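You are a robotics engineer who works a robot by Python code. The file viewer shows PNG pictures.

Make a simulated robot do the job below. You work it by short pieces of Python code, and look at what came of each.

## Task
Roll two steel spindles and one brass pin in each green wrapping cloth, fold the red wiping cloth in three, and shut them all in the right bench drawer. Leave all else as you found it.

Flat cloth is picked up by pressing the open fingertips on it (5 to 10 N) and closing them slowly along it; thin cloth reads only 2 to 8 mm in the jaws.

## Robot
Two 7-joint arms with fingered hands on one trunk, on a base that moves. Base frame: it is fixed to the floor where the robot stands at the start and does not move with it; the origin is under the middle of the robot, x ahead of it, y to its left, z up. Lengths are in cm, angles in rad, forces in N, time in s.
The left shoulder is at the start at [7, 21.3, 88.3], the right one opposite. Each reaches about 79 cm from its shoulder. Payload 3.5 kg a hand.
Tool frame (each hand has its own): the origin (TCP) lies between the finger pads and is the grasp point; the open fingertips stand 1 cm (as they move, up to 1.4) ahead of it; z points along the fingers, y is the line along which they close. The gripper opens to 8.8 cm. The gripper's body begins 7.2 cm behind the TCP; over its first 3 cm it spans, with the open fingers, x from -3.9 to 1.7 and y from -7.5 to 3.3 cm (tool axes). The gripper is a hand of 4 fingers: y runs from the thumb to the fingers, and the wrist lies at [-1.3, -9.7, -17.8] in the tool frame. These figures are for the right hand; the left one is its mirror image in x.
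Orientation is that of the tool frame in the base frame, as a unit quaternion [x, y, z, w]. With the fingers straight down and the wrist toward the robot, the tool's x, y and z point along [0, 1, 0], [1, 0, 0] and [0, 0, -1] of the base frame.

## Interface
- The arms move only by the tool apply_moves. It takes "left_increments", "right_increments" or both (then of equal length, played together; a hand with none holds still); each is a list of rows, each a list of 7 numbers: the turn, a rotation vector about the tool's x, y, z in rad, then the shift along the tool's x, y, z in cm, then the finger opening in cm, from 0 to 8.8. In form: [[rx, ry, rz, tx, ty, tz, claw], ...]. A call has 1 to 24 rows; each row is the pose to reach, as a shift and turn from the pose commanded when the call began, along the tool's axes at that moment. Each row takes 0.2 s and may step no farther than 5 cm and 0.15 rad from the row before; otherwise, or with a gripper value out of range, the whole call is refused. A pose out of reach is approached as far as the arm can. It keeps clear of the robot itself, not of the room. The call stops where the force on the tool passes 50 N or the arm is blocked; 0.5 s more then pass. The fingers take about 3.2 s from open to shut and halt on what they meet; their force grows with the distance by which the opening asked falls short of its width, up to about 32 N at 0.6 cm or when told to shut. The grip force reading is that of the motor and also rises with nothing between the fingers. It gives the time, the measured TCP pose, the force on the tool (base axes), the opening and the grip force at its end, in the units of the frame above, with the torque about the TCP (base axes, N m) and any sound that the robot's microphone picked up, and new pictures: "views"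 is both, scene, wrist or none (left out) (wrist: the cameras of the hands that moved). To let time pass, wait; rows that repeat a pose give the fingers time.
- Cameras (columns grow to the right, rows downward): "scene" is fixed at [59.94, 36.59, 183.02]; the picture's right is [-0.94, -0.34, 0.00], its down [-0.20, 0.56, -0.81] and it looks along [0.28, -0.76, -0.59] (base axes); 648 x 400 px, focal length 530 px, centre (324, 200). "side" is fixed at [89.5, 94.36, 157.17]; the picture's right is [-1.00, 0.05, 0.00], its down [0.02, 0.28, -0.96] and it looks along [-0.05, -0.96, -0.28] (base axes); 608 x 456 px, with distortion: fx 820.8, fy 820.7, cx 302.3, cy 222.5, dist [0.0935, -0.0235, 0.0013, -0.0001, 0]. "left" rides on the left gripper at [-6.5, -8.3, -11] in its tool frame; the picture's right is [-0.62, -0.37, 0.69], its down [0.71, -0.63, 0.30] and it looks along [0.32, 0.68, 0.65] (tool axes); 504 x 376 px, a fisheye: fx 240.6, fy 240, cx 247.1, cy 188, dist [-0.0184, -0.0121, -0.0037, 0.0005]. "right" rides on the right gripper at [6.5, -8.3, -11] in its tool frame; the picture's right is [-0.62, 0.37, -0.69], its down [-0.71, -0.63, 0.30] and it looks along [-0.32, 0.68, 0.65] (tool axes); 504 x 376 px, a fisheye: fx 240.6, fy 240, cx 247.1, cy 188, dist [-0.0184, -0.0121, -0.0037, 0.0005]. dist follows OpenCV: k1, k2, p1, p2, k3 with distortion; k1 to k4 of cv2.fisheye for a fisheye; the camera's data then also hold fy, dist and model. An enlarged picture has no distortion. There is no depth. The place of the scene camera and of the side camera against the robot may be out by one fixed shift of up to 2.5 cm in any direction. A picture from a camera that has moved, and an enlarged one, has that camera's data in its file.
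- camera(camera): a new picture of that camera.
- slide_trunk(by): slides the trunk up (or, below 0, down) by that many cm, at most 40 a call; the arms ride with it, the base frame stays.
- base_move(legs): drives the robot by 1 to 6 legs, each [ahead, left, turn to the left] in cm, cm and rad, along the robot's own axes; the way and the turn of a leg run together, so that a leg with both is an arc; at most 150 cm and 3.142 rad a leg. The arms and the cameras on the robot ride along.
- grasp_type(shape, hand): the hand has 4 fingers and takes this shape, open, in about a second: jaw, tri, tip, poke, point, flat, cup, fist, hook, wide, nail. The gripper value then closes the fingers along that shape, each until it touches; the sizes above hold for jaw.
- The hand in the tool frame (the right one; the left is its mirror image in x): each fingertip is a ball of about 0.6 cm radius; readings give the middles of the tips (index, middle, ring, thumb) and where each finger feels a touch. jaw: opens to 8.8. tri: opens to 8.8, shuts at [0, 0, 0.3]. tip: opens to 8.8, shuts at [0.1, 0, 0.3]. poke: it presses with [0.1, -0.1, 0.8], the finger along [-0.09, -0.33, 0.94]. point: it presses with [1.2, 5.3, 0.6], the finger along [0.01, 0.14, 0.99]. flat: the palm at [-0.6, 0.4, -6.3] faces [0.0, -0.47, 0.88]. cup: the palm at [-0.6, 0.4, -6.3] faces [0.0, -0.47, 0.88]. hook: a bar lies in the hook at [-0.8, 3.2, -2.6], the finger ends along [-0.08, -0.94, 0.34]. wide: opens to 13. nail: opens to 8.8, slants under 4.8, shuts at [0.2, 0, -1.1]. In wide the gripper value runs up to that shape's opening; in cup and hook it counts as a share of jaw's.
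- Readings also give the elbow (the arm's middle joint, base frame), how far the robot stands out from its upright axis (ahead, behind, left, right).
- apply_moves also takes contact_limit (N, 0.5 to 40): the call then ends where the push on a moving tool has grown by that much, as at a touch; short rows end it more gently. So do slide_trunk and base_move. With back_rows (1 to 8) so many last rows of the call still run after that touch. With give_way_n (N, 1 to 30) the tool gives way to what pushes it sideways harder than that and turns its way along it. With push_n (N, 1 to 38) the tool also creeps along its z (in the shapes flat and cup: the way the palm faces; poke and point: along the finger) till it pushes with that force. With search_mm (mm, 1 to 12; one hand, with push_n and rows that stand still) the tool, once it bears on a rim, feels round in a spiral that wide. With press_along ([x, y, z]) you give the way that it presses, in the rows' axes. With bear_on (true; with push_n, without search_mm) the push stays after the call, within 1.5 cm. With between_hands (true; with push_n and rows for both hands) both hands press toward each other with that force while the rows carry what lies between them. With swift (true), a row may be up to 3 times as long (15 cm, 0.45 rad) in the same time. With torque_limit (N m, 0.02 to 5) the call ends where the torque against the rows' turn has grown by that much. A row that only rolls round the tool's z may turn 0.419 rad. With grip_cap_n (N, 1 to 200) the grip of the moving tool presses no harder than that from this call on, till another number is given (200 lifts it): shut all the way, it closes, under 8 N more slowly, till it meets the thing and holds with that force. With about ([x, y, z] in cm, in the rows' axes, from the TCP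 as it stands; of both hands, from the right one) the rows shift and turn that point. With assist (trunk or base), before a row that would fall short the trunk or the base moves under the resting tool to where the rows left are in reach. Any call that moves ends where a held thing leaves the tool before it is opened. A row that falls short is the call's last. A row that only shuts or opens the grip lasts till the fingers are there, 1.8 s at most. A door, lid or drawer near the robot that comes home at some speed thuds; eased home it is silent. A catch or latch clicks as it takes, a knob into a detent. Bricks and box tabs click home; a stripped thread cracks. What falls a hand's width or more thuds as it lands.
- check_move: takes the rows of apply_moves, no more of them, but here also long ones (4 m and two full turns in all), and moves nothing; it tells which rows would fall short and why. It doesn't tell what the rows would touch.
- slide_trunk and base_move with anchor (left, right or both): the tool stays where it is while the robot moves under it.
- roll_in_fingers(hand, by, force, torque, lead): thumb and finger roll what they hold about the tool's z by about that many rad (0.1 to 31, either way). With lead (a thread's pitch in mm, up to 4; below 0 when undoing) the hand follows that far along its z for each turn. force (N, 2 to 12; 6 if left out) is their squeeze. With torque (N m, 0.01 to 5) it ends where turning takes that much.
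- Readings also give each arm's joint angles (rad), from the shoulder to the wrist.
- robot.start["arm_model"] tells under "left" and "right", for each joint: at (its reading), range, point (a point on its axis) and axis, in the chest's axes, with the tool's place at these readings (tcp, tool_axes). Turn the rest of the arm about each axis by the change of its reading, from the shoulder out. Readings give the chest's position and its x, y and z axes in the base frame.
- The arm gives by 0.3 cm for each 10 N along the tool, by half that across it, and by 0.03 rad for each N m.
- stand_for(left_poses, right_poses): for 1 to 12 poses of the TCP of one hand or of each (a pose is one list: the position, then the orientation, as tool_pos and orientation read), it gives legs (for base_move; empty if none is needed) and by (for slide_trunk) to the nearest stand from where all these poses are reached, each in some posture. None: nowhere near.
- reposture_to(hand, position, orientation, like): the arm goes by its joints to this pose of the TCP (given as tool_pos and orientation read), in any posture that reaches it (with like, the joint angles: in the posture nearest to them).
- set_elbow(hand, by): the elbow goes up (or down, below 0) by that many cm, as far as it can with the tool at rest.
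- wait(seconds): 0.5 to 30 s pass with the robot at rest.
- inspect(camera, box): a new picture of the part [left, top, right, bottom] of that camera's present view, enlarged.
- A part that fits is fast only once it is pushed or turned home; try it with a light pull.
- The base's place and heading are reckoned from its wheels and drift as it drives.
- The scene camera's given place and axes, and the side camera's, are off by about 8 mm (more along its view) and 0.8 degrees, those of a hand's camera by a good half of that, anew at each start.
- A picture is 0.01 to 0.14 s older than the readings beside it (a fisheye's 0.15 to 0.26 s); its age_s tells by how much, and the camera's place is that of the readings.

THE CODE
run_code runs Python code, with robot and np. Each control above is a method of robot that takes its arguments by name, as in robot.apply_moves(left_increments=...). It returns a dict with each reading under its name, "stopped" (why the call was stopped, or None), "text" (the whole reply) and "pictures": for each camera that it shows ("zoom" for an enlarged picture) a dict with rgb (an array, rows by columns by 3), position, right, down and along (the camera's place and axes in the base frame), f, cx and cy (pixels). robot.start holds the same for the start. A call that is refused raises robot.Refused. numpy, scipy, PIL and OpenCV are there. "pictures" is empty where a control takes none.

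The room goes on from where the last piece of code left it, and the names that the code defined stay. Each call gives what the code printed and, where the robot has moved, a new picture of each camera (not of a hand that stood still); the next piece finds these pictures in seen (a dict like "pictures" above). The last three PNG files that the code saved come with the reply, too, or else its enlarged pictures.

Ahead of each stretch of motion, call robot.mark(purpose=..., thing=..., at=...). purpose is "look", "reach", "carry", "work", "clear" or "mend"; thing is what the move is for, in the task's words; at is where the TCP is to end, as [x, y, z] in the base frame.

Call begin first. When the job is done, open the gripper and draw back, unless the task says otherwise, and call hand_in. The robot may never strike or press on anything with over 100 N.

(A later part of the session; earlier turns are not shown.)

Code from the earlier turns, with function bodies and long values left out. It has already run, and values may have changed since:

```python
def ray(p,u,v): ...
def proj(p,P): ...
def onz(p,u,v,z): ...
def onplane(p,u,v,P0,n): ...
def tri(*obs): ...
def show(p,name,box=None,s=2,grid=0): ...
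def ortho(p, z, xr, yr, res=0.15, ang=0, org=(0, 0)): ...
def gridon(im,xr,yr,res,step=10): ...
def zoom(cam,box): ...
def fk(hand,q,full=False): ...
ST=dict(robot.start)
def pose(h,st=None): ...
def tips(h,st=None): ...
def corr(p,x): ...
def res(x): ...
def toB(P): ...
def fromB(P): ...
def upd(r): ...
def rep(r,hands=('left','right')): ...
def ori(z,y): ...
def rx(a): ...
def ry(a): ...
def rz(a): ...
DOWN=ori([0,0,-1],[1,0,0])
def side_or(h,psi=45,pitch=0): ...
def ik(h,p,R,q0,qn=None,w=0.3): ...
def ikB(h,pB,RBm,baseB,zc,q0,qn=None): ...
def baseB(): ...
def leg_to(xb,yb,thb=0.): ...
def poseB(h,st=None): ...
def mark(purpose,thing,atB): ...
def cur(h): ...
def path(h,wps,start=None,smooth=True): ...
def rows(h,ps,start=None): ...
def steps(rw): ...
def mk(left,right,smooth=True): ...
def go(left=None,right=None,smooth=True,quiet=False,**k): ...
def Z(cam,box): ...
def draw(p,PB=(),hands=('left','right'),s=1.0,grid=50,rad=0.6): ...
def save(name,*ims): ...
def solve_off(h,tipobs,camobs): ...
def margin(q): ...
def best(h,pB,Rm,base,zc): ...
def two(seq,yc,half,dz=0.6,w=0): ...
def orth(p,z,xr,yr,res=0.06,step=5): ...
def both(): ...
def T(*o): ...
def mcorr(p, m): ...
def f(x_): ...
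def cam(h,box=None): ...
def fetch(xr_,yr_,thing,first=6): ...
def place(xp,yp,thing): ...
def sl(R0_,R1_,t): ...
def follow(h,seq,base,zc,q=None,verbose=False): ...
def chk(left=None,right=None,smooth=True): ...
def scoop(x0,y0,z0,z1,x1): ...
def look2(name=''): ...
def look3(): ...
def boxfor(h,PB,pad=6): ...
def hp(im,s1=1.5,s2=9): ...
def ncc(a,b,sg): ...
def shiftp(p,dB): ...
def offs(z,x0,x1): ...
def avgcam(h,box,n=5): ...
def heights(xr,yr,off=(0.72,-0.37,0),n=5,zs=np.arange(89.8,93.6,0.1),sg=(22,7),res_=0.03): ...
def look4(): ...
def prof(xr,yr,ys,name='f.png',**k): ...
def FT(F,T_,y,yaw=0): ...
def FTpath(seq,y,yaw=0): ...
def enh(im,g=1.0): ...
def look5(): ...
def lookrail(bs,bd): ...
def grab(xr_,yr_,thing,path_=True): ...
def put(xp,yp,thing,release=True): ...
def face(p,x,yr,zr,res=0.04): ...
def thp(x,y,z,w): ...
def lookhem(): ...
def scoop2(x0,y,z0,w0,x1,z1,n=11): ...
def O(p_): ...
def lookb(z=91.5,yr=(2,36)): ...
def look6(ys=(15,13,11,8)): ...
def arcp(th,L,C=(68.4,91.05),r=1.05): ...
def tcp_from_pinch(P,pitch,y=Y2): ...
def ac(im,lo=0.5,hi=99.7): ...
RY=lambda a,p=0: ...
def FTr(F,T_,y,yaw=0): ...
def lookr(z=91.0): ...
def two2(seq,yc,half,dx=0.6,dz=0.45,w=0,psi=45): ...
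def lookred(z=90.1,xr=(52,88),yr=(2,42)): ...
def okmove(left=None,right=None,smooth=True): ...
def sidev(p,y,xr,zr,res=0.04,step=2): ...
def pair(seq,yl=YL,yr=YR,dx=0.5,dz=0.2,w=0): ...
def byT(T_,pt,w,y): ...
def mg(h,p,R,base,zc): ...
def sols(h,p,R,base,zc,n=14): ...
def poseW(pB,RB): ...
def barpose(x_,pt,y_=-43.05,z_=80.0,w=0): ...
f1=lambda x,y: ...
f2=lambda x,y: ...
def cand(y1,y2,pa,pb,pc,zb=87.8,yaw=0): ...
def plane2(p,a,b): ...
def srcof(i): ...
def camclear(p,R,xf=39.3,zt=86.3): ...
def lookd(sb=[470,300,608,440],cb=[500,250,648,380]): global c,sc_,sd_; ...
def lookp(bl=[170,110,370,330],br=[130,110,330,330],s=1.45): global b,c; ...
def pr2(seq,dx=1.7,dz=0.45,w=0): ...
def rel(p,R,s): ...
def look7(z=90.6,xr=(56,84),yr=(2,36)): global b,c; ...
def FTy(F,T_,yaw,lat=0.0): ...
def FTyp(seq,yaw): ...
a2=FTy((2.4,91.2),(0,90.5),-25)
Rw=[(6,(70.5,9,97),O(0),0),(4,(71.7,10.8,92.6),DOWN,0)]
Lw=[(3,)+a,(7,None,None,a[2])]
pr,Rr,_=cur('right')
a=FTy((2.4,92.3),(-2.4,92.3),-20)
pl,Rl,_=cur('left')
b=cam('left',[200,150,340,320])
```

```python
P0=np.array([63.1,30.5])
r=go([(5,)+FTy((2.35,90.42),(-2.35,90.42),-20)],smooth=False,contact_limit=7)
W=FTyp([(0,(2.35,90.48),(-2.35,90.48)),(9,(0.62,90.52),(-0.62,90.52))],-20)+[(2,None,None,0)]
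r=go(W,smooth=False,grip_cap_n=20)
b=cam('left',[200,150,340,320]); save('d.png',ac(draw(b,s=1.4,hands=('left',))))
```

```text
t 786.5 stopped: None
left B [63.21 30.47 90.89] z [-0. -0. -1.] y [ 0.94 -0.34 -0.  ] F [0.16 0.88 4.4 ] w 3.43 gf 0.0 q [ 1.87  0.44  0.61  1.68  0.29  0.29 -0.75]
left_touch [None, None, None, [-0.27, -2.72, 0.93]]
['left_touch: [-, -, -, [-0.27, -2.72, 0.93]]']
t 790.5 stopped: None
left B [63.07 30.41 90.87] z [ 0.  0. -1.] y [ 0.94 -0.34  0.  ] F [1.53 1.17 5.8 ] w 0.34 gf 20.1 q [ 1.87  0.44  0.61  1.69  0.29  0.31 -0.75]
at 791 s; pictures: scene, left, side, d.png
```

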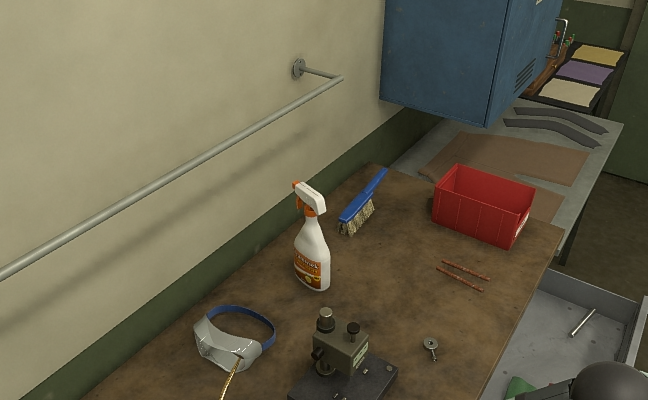

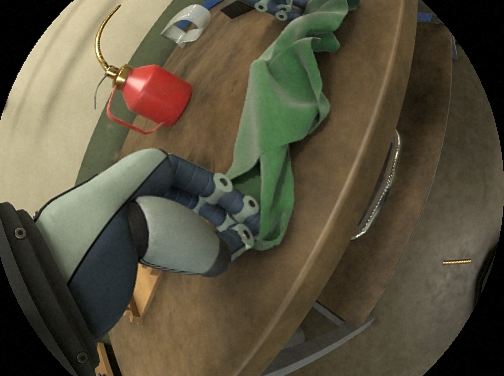

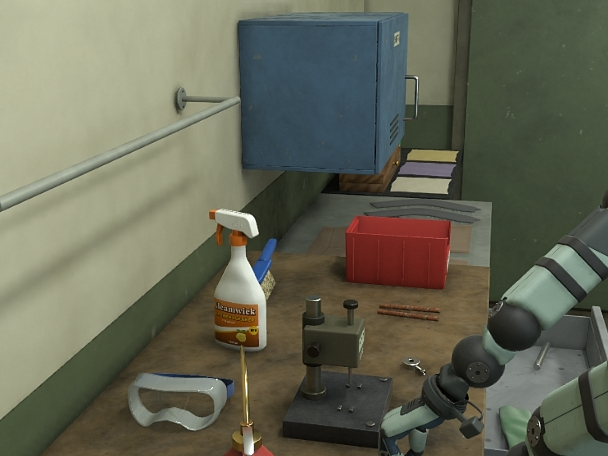

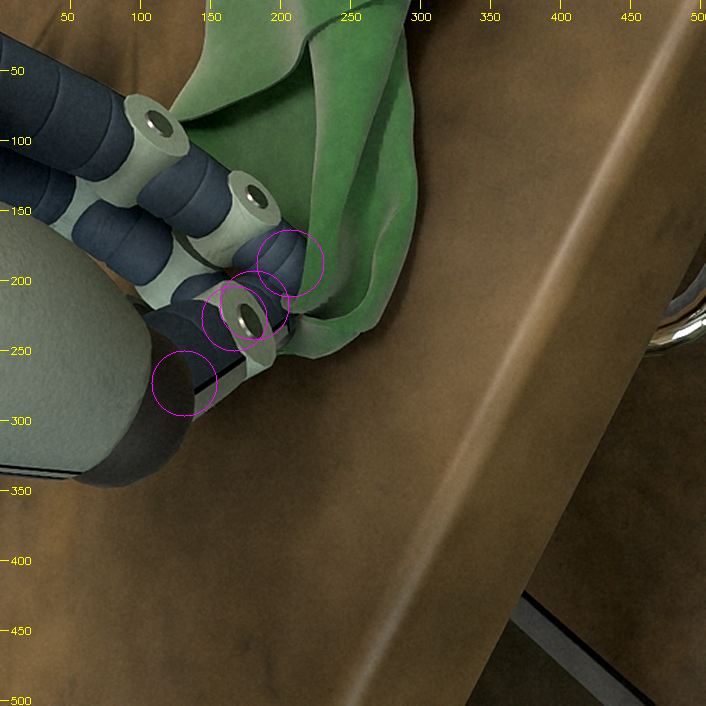

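```python
pl,Rl,_=cur('left'); pr,Rr,_=cur('right')
mark('mend','green wrapping cloth (second)',(65,27,126))
r=go([(2,pl+[0.1,-0.3,1.2],Rl,0),(4,pl+[1,-1.5,6],Rl,0)],[(2,pr+[0,0,2],Rr,0),(4,(68,5,99),O(-5),4)])
b=cam('left',[200,130,360,320]); save('d.png',ac(draw(b,s=1.4,hands=('left',))),ac(draw(cam('right'),s=1.4,hands=())))
```

```text
t 792.3 stopped: stopped in row 1 (left hand): the held thing left the tool; the commanded pose is now the measured one
left B [63.01 30.37 90.99] z [-0.  0. -1.] y [ 0.94 -0.35 -0.  ] F [0.89 0.16 0.4 ] w 0.0 gf 20.0 q [ 1.88  0.43  0.61  1.69  0.3   0.3  -0.74]
right B [71.65 10.82 92.02] z [-0.  0. -1.] y [ 1.  0. -0.] F [-0.28 -0.81 -1.  ] w 0.0 gf 32.5 q [ 1.85 -0.18  0.32  1.16  0.35 -0.02  0.04]
at 792 s; pictures: scene, right, side, d.png
```

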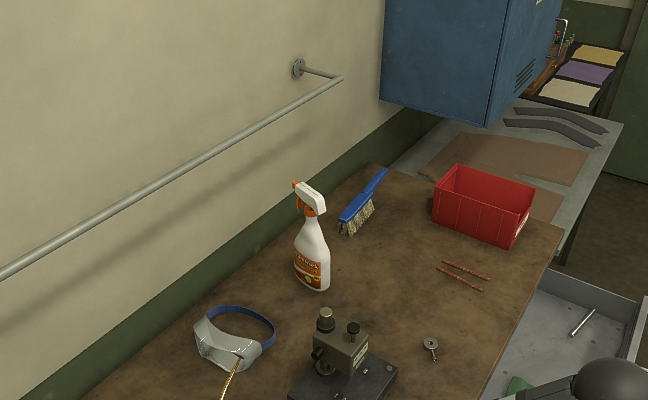

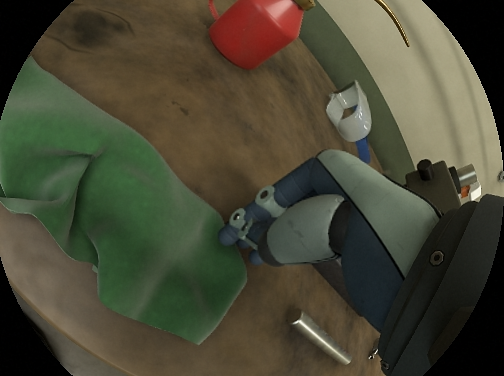

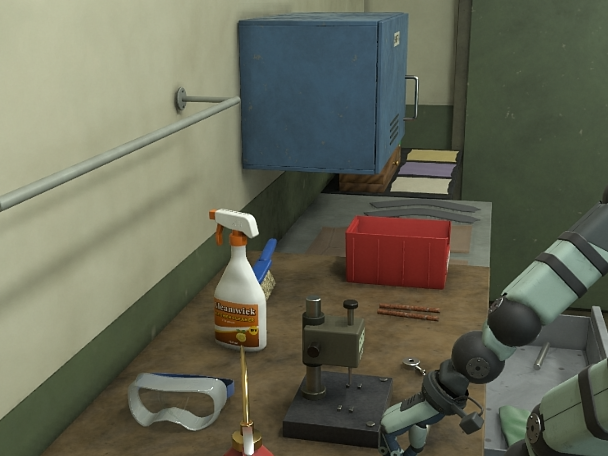

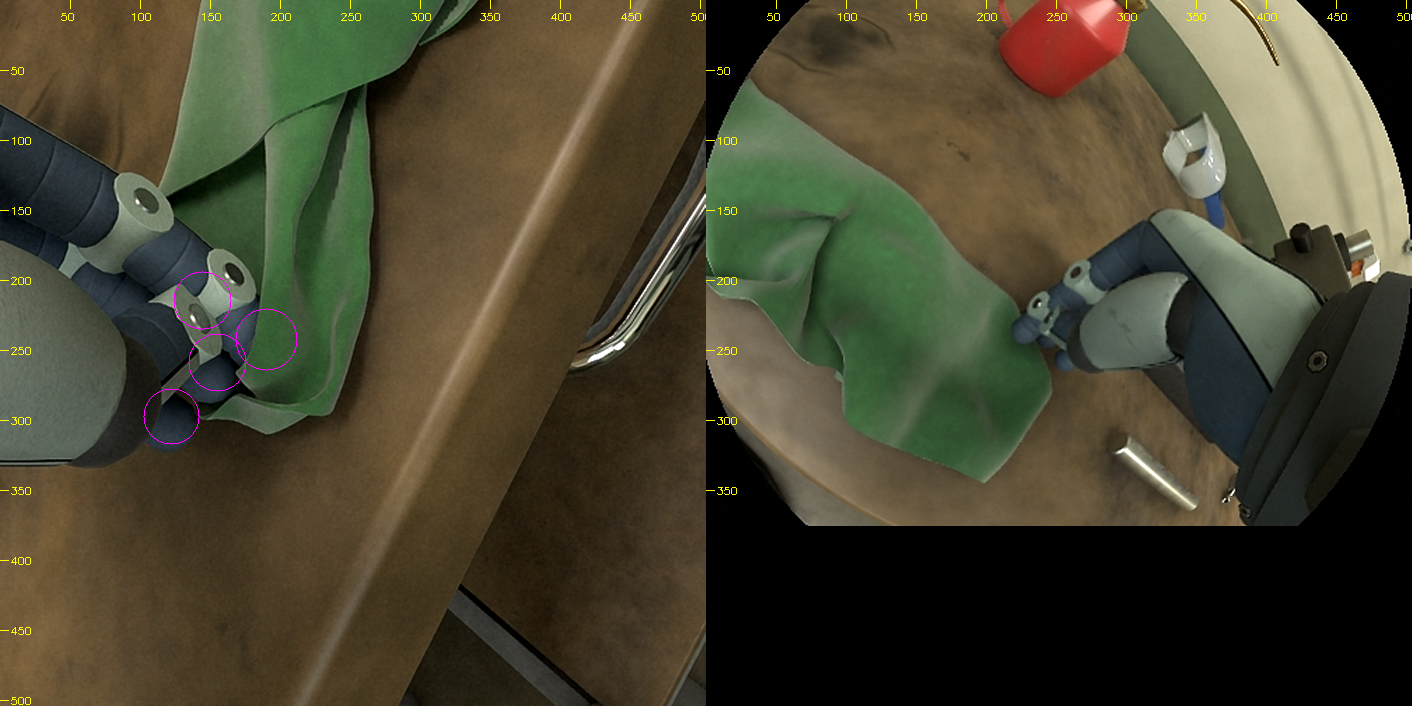

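```python
print(toB(tips('left')))
P0=np.array([63.0,29.9])
W=[(3,)+FTy((0.7,90.75),(-1.3,91.6),-20),(3,)+FTy((0.9,90.7),(-2.7,91.7),-20),(3,)+FTy((0.9,90.6),(-2.5,90.5),-20)]
r=go(W,[(3,(71,9.5,95),DOWN,2),(6,(68,5,99),O(-5),4)],smooth=False)
print(toB(tips('left')))
b=cam('left',[200,150,340,320]); save('d.png',ac(draw(b,s=1.4,hands=('left',))),ac(orth(cam('left'),90.5,(57,72),(22,38),0.025,1)))
```

```text
[[62.47 30.05 91.01]
 [63.53 31.13 90.79]
 [63.87 32.61 90.92]
 [64.03 30.1  91.5 ]]
t 794.6 stopped: None
left B [62.24 30.11 91.01] z [ 0.03 -0.01 -1.  ] y [ 0.94 -0.34  0.03] F [-0.62  0.34  5.9 ] w 2.11 gf 0.1 q [ 1.89  0.44  0.59  1.74  0.27  0.37 -0.73]
right B [67.93  4.95 99.02] z [ 0.09 -0.   -1.  ] y [ 1.   -0.    0.09] F [-0.53 -0.68 -1.  ] w 3.88 gf 0.1 q [ 2.16 -0.03  0.31  1.63  0.31  0.21  0.05]
[[63.68 29.03 90.78]
 [64.22 30.49 90.69]
 [64.6  31.8  91.02]
 [60.56 30.68 90.63]]
at 795 s; pictures: scene, right, left, side, d.png
```

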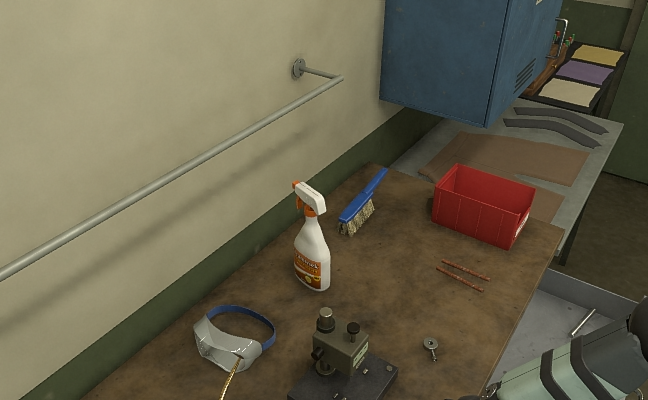

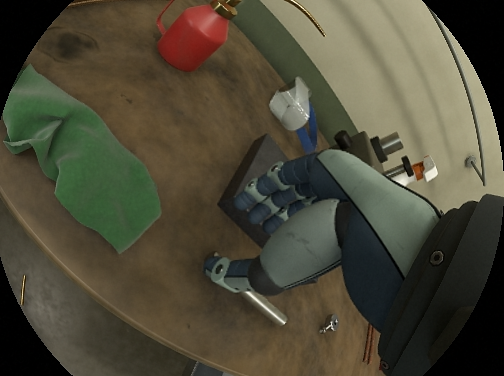

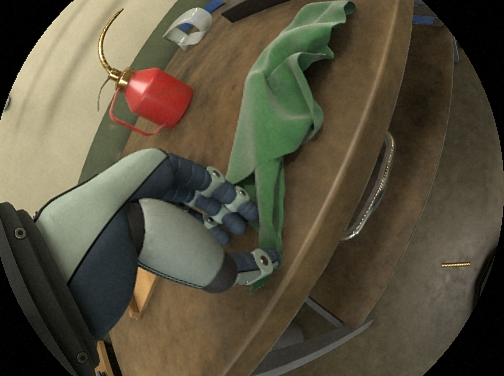

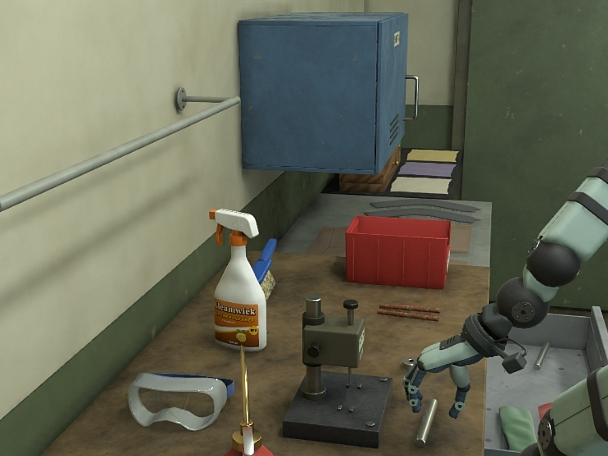

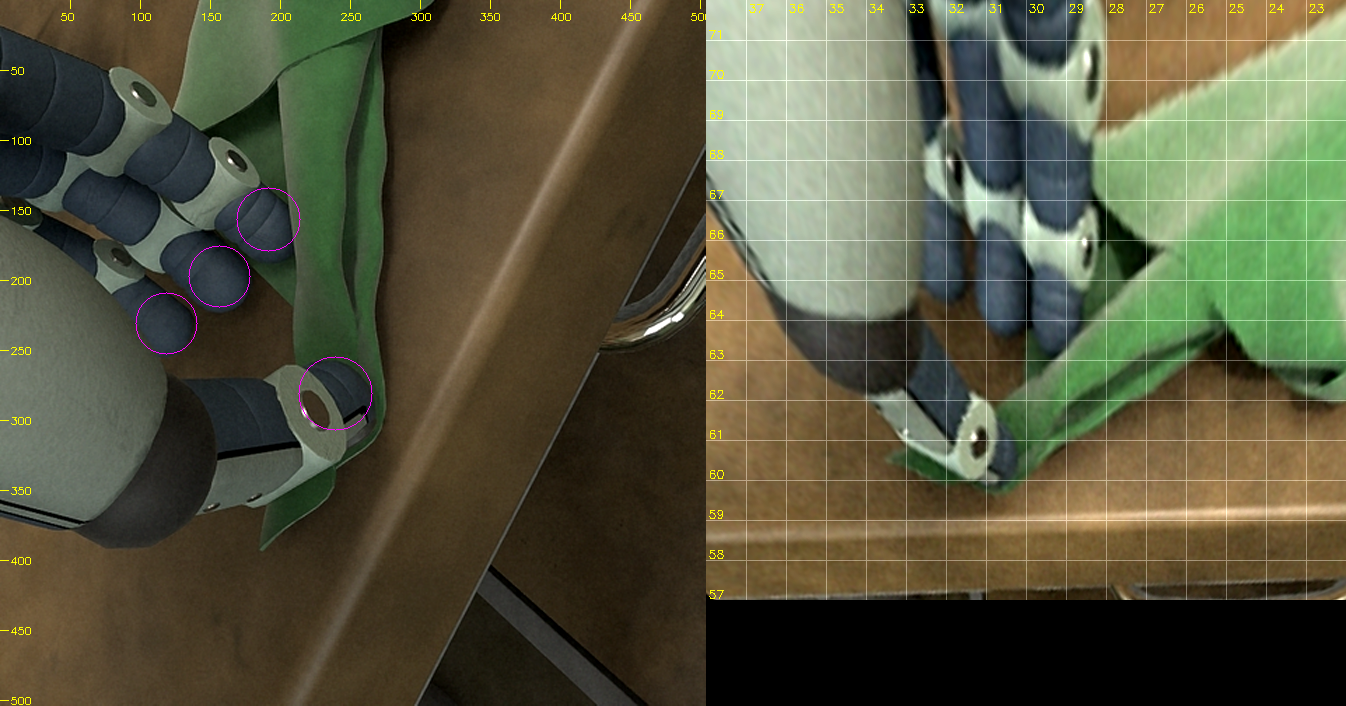

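```python
W=FTyp([(0,(0.9,90.6),(-2.5,90.5)),(7,(-1.25,90.62),(-2.5,90.62))],-20)+[(2,None,None,0)]
r=go(W,smooth=False,grip_cap_n=15)
print(toB(tips('left')))
b=cam('left',[200,150,340,320]); save('d.png',ac(draw(b,s=1.4,hands=('left',))))
```

```text
t 796.9 stopped: None
left B [61.33 30.49 90.87] z [ 0.01 -0.01 -1.  ] y [ 0.94 -0.34  0.01] F [ 2.23 -0.5   4.4 ] w 0.37 gf 15.2 q [ 1.89  0.47  0.6   1.77  0.29  0.36 -0.74]
[[61.77 29.76 90.54]
 [62.07 31.2  90.67]
 [62.45 32.64 90.87]
 [61.46 30.54 90.97]]
at 797 s; pictures: scene, left, side, d.png
```

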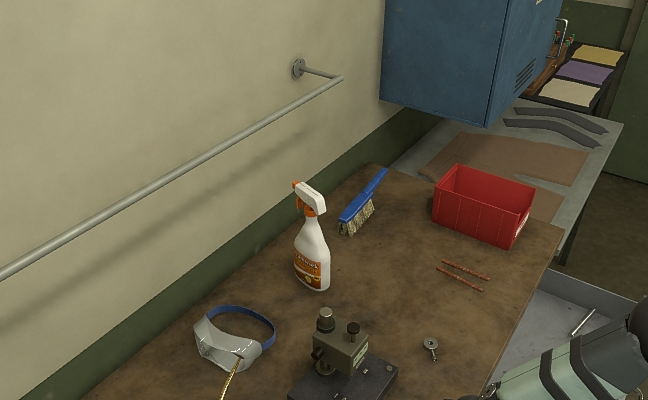

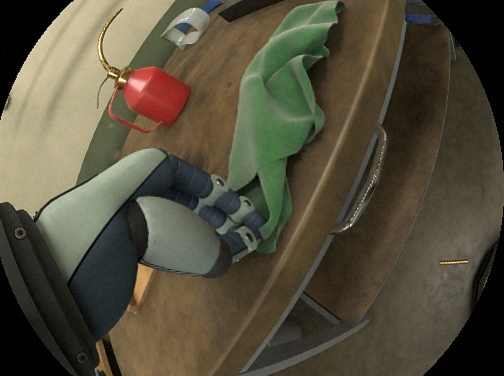

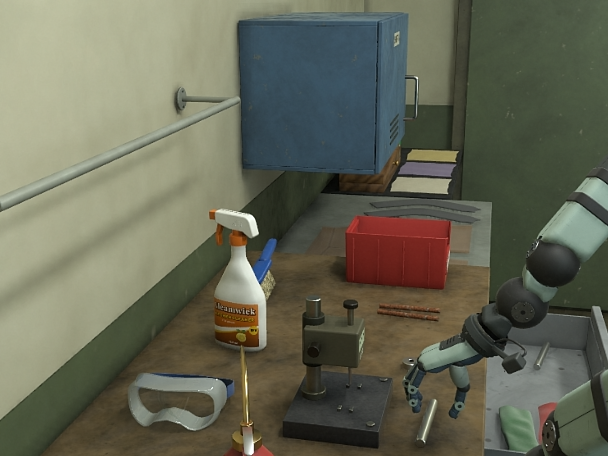

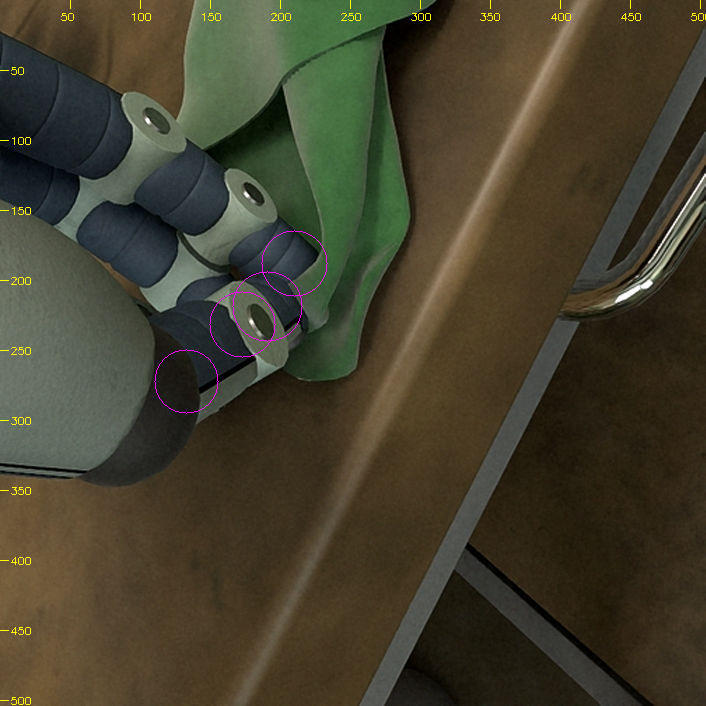

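```python
pl,Rl,_=cur('left')
r=go([(2,pl+[0.2,-0.3,1.0],Rl,0),(4,pl+[1.5,-1.5,5],Rl,0)])
b=cam('left',[200,130,360,320]); save('d.png',ac(draw(b,s=1.4,hands=('left',))),ac(draw(cam('right',[0,20,180,260]),s=1.4,hands=())))
```

```text
t 799.9 stopped: stopped in row 4 (left hand): the held thing left the tool; the commanded pose is now the measured one
left B [61.85 29.72 93.17] z [ 0. -0. -1.] y [ 0.94 -0.34  0.  ] F [0.58 0.17 0.  ] w 0.03 gf 15.0 q [ 1.95  0.45  0.62  1.78  0.34  0.33 -0.7 ]
at 800 s; pictures: scene, left, side, d.png
```

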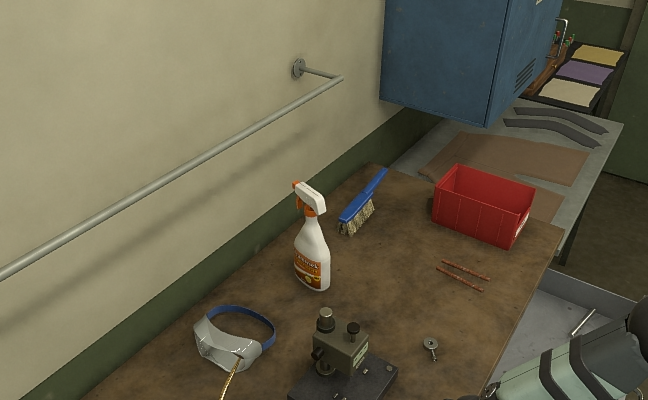

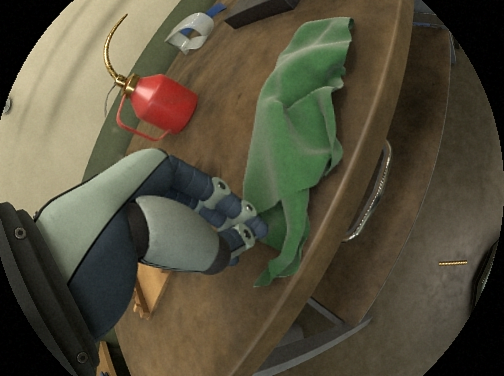

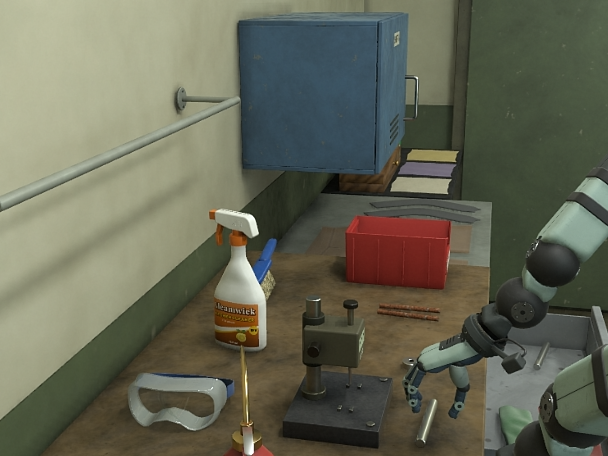

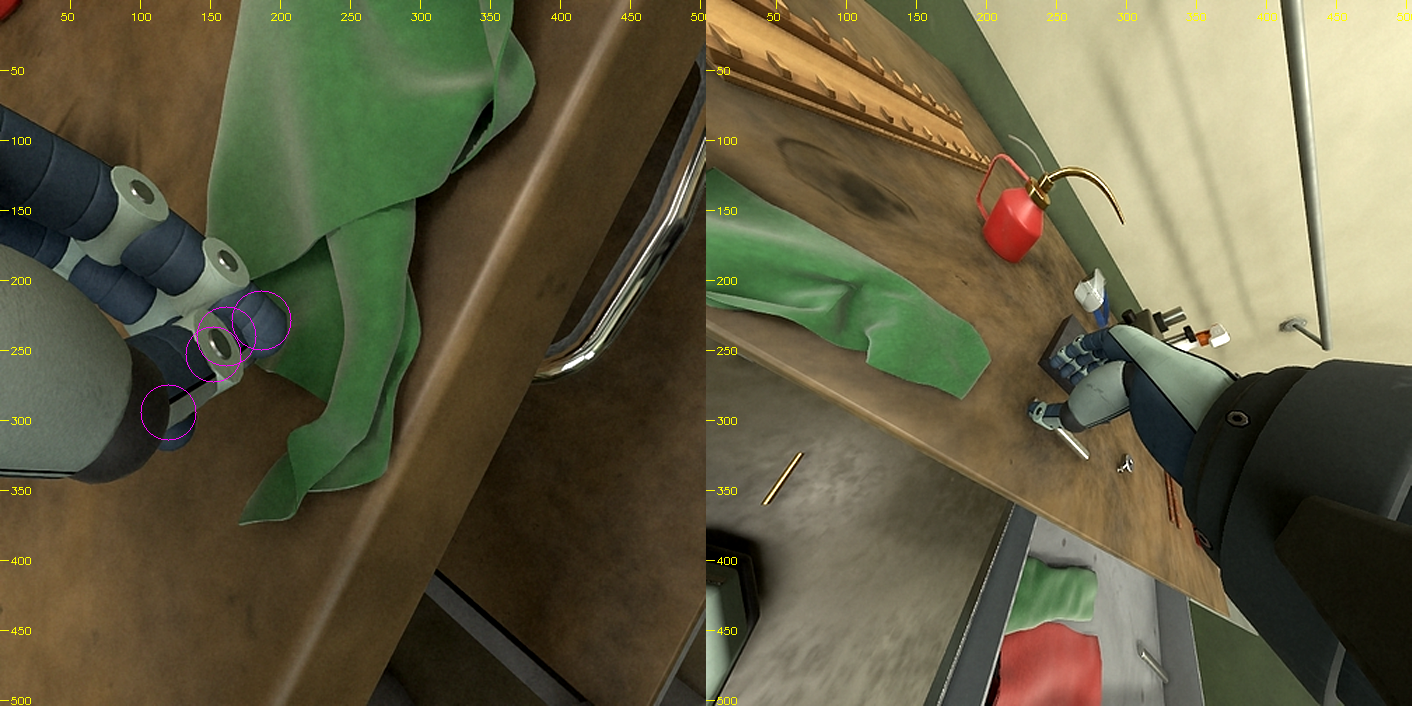

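```python
save('e.png',ac(orth(cam('left'),90.6,(56,76),(12,36),0.03,1)))
P0=np.array([62.3,25.0])
a=FTy((7.6,93.6),(0,93.6),-10)
mark('mend','green wrapping cloth (second)',(64,25,91))
r=go([(3,(63,28.5,95),RY(-16),4),(5,)+a])
b=cam('left',[180,120,380,330]); save('d.png',ac(draw(b,s=1.4,hands=('left',),PB=[(62.3,25,90.6),(69.8,23.7,90.3)])),ac(orth(cam('left'),90.6,(56,76),(12,36),0.03,1)))
```

```text
t 802.4 stopped: None
left B [66.01 24.4  93.85] z [-0. -0. -1.] y [ 0.99 -0.17 -0.  ] F [0.96 0.28 0.4 ] w 6.53 gf 0.0 q [ 1.89  0.22  0.73  1.55  0.55  0.27 -0.41]
at 802 s; pictures: scene, left, side, e.png, d.png
```

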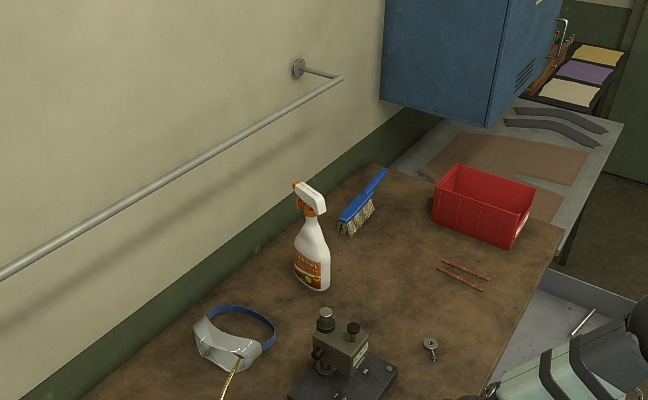

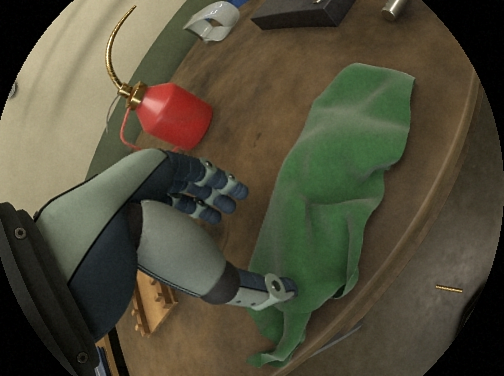

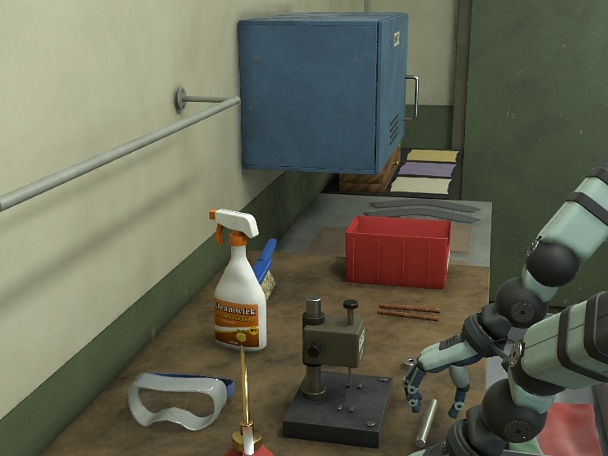

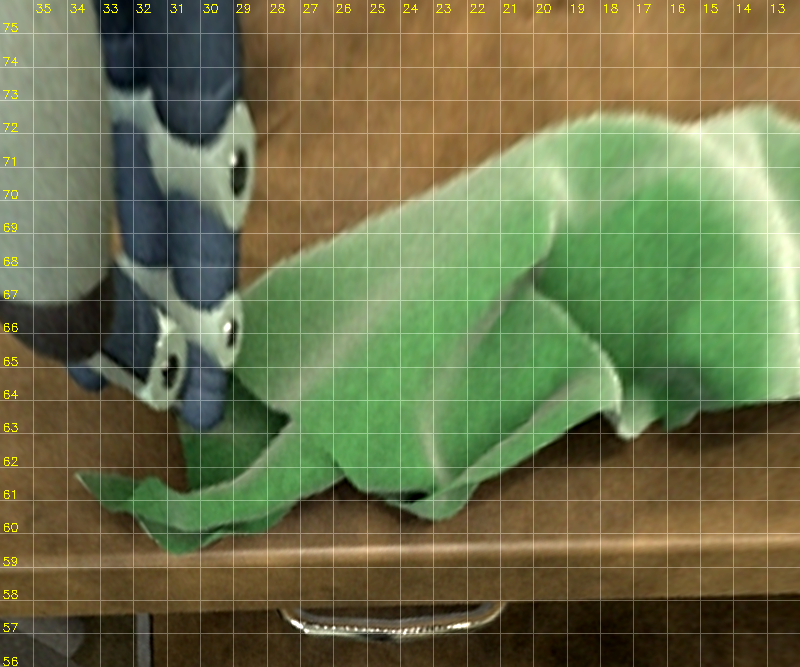

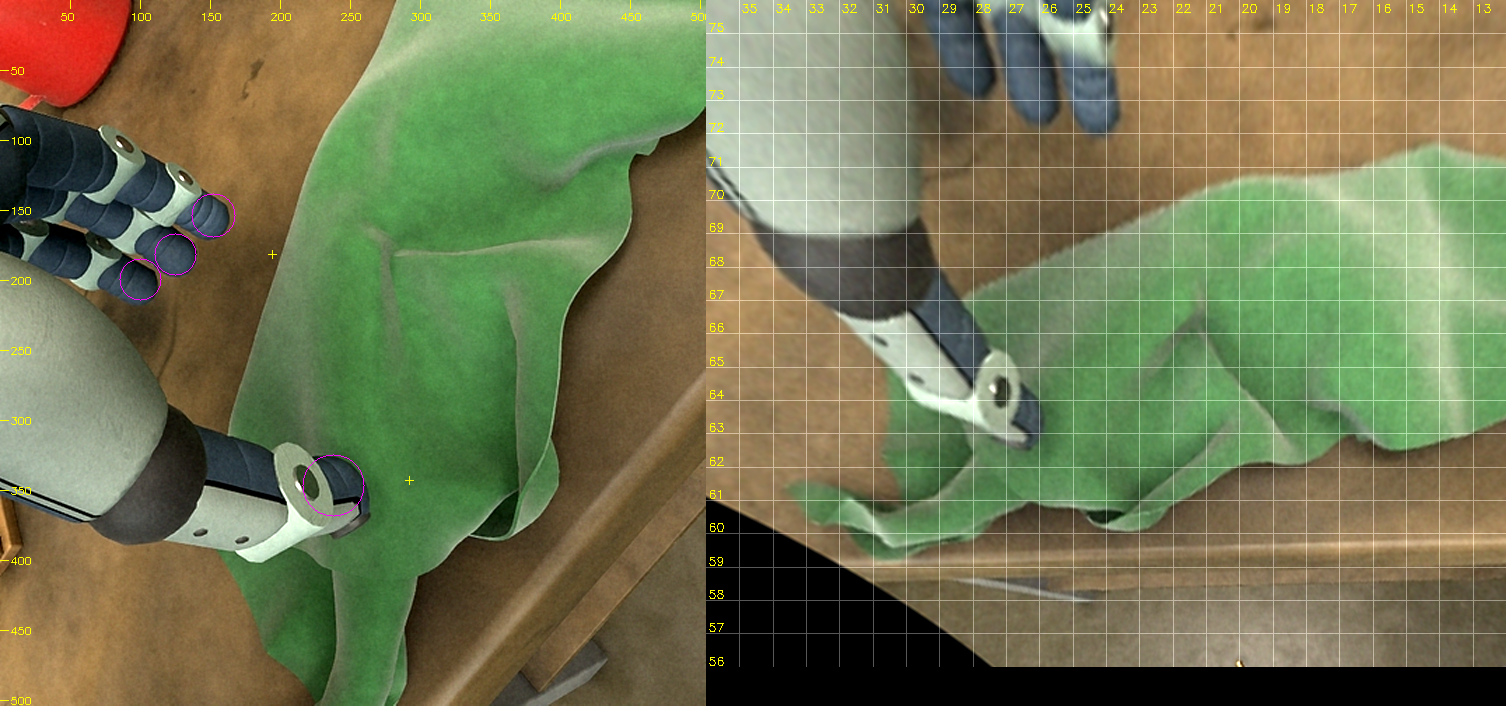

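```python
P0=np.array([63.2,25.0])
r=go([(3,)+FTy((6.7,91.6),(0,91.9),-10)],quiet=True)
r=go([(4,)+FTy((6.7,90.55),(0,90.85),-10)],smooth=False,contact_limit=7)
W=FTyp([(0,(6.7,90.6),(0,90.85)),(11,(1.25,90.62),(0,90.85))],-10)+[(2,None,None,0)]
r=go(W,smooth=False,grip_cap_n=20)
if ST['left_grip_width']>0.45:
    pl,Rl,_=cur('left')
    mark('mend','green wrapping cloth (second)',(66,24,122))
    r=go([(3,pl+[0.5,-0.5,3],Rl,0),(11,(66,23,121),O(-20),0)],[(14,(62,-2,103),O(-25),4.5)])
b=cam('left'); c=cam('right'); save('d.png',ac(draw(b,s=1.45,hands=())),ac(draw(c,s=1.45,hands=())))
sd_=Z('side',[380,260,560,456]); save('e.png',ac(draw(sd_,s=1.3,hands=())))
```

```text
t 804.9 stopped: None
left B [66.5  24.44 91.01] z [-0.04  0.01 -1.  ] y [ 0.98 -0.17 -0.04] F [0.26 0.91 2.4 ] w 5.58 gf 0.1 q [ 1.81  0.17  0.71  1.44  0.53  0.22 -0.43]
left_touch [[-0.84, 3.45, 0.98], [0.62, 3.38, 0.97], None, None]
['left_touch: [[-0.84, 3.45, 0.98], [0.62, 3.38, 0.97], -, -]']
t 808.7 stopped: None
left B [63.86 24.93 91.01] z [-0.18  0.03 -0.98] y [ 0.97 -0.17 -0.18] F [0.75 0.64 3.8 ] w 0.68 gf 19.9 q [ 1.84  0.18  0.72  1.45  0.6   0.08 -0.41]
left_touch [[-0.81, 1.12, 1.02], None, None, None]
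['left_touch: [[-0.81, 1.12, 1.02], -, -, -]']
t 812.8 stopped: None
left B [ 65.98  22.96 120.93] z [ 0.34  0.   -0.94] y [0.94 0.   0.34] F [ 0.92  0.06 -0.1 ] w 0.65 gf 19.8 q [ 2.45  0.23  0.94  1.79  0.95  0.25 -0.05]
right B [ 61.93  -2.02 102.98] z [ 0.42  0.   -0.91] y [0.91 0.   0.42] F [-0.54 -0.99 -1.  ] w 4.42 gf 0.0 q [ 2.33  0.12  0.16  2.15  0.17  0.9  -0.03]
at 813 s; pictures: scene, right, left, side, d.png, e.png
```

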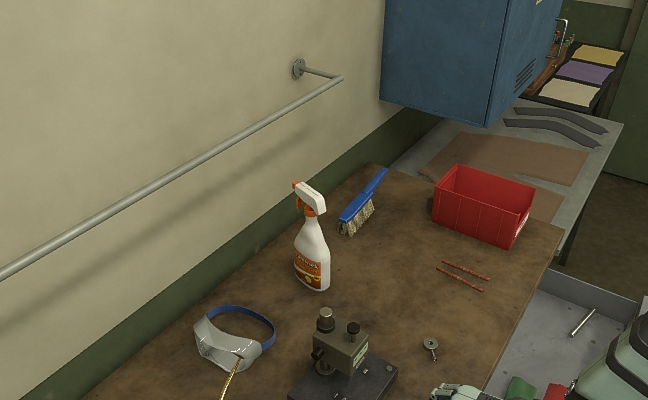

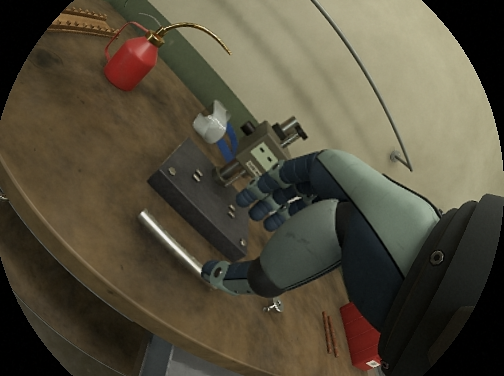

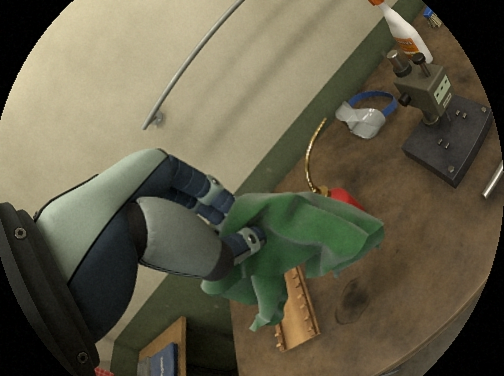

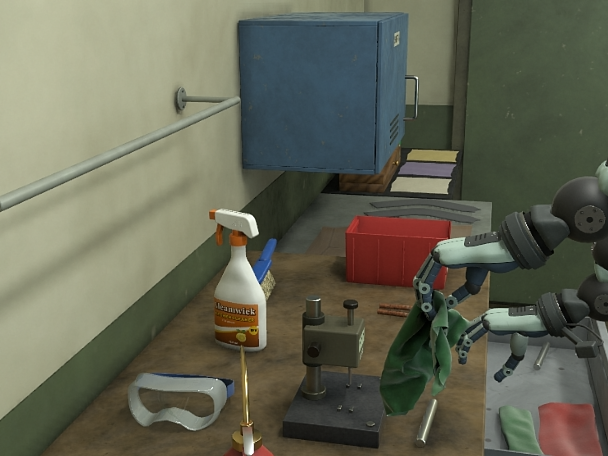

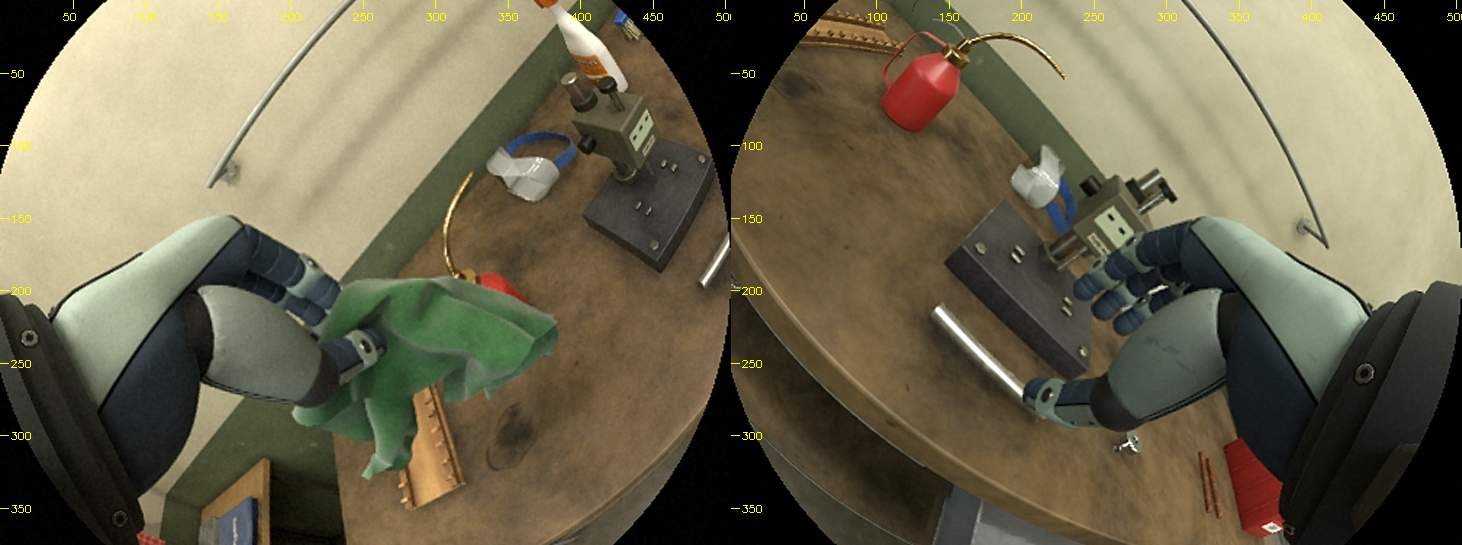

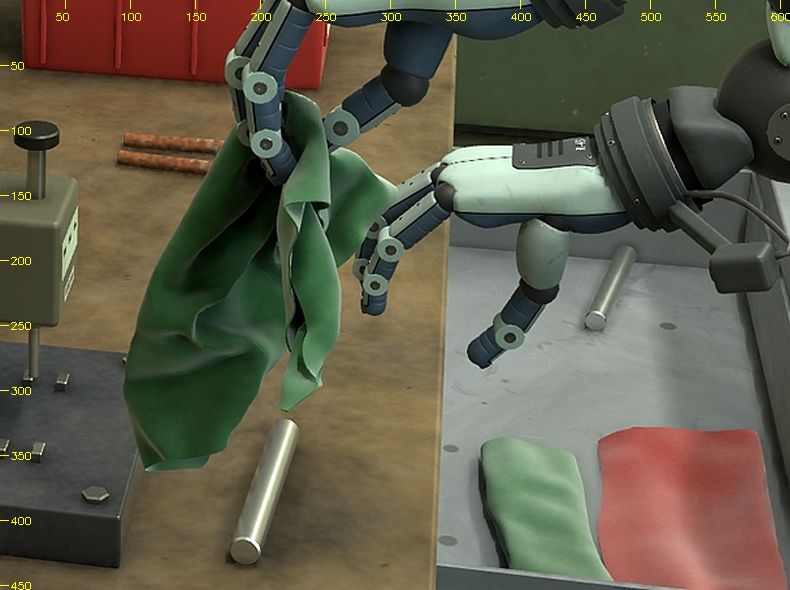

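```python
zl=cam('left',[230,170,400,340]); s1=Z('side',[370,280,480,430])
save('d.png',ac(draw(zl,s=1.6,hands=())),ac(draw(s1,s=1.8,hands=())))
print('IL',T((b,251,329),(sd_,217,315)))
print('low end',T((b,383,228),(sd_,112,360)),T((b,372,250),(sd_,158,358)))
```

```text
IL (array([ 65.56,  31.55, 114.43]), [0.53, 0.53])
low end (array([ 72.48,  17.87, 103.79]), [0.27, 0.27]) (array([ 69.79,  20.26, 105.7 ]), [0.11, 0.11])
at 813 s; pictures: d.png
```

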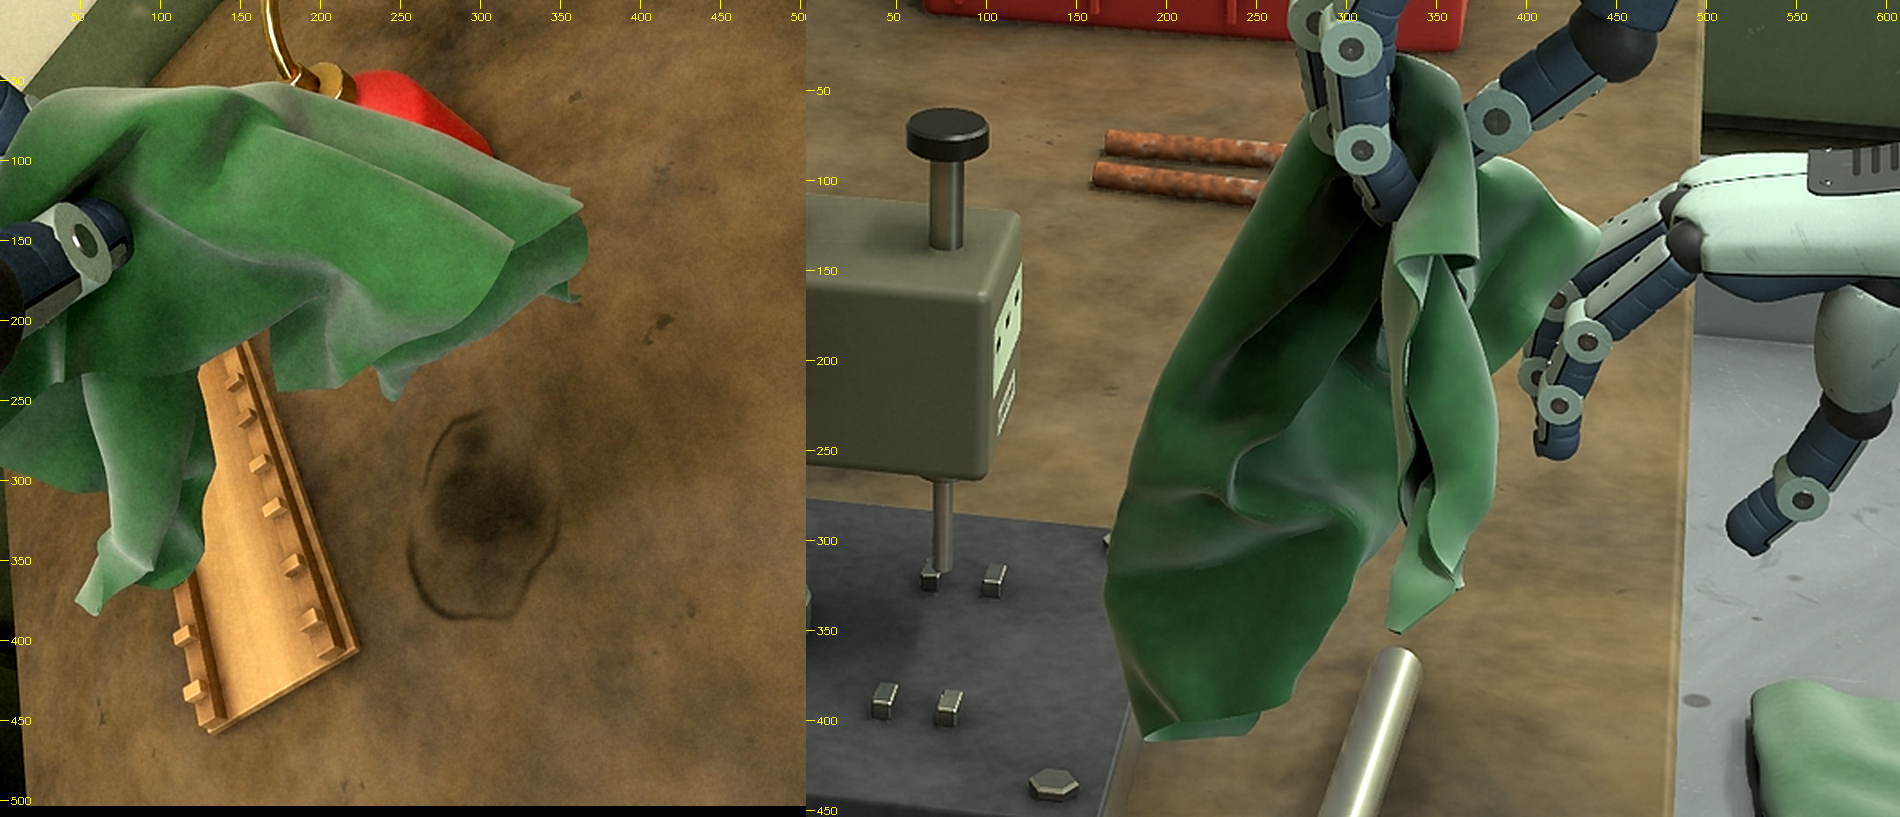

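```python
pr,Rr,_=cur('right')
for psi,pt,p_ in [(50,20,(65,9,104)),(60,25,(66,8,104)),(45,30,(65,9,104.5))]:
    Rw=[(14,p_,side_or('right',psi,pt),4.5)]
    print(psi,pt,steps(mk(None,Rw)['right_increments']),okmove(None,Rw))
```

```text
50 20 (np.float64(0.82), np.float64(0.112)) True
60 25 (np.float64(0.78), np.float64(0.114)) True
45 30 (np.float64(0.82), np.float64(0.113)) True
at 813 s; pictures: scene, side
```

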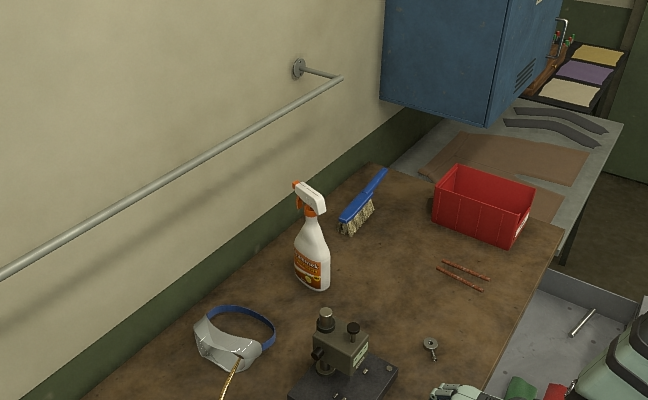

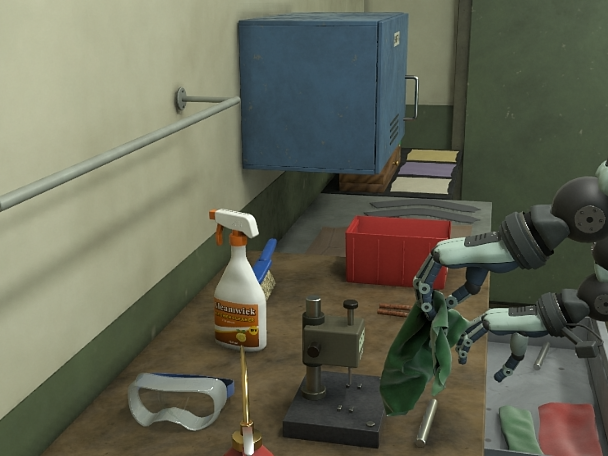

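```python
mark('mend','green wrapping cloth (second)',(70,16,105))
r=go(None,[(14,(66,9,104),side_or('right',60,20),4.5)])
c=cam('right'); save('d.png',ac(draw(c,s=2,hands=())))
b=cam('left'); sd_=Z('side',[370,280,480,430])
```

```text
t 816.7 stopped: None
right B [ 66.06   9.06 104.02] z [ 0.48  0.86 -0.17] y [ 0.81 -0.5  -0.29] F [-0.34 -0.62 -1.1 ] w 4.42 gf 0.1 q [ 1.87  0.5   0.45  1.88 -0.56  0.75  0.45]
at 817 s; pictures: scene, right, side, d.png
```

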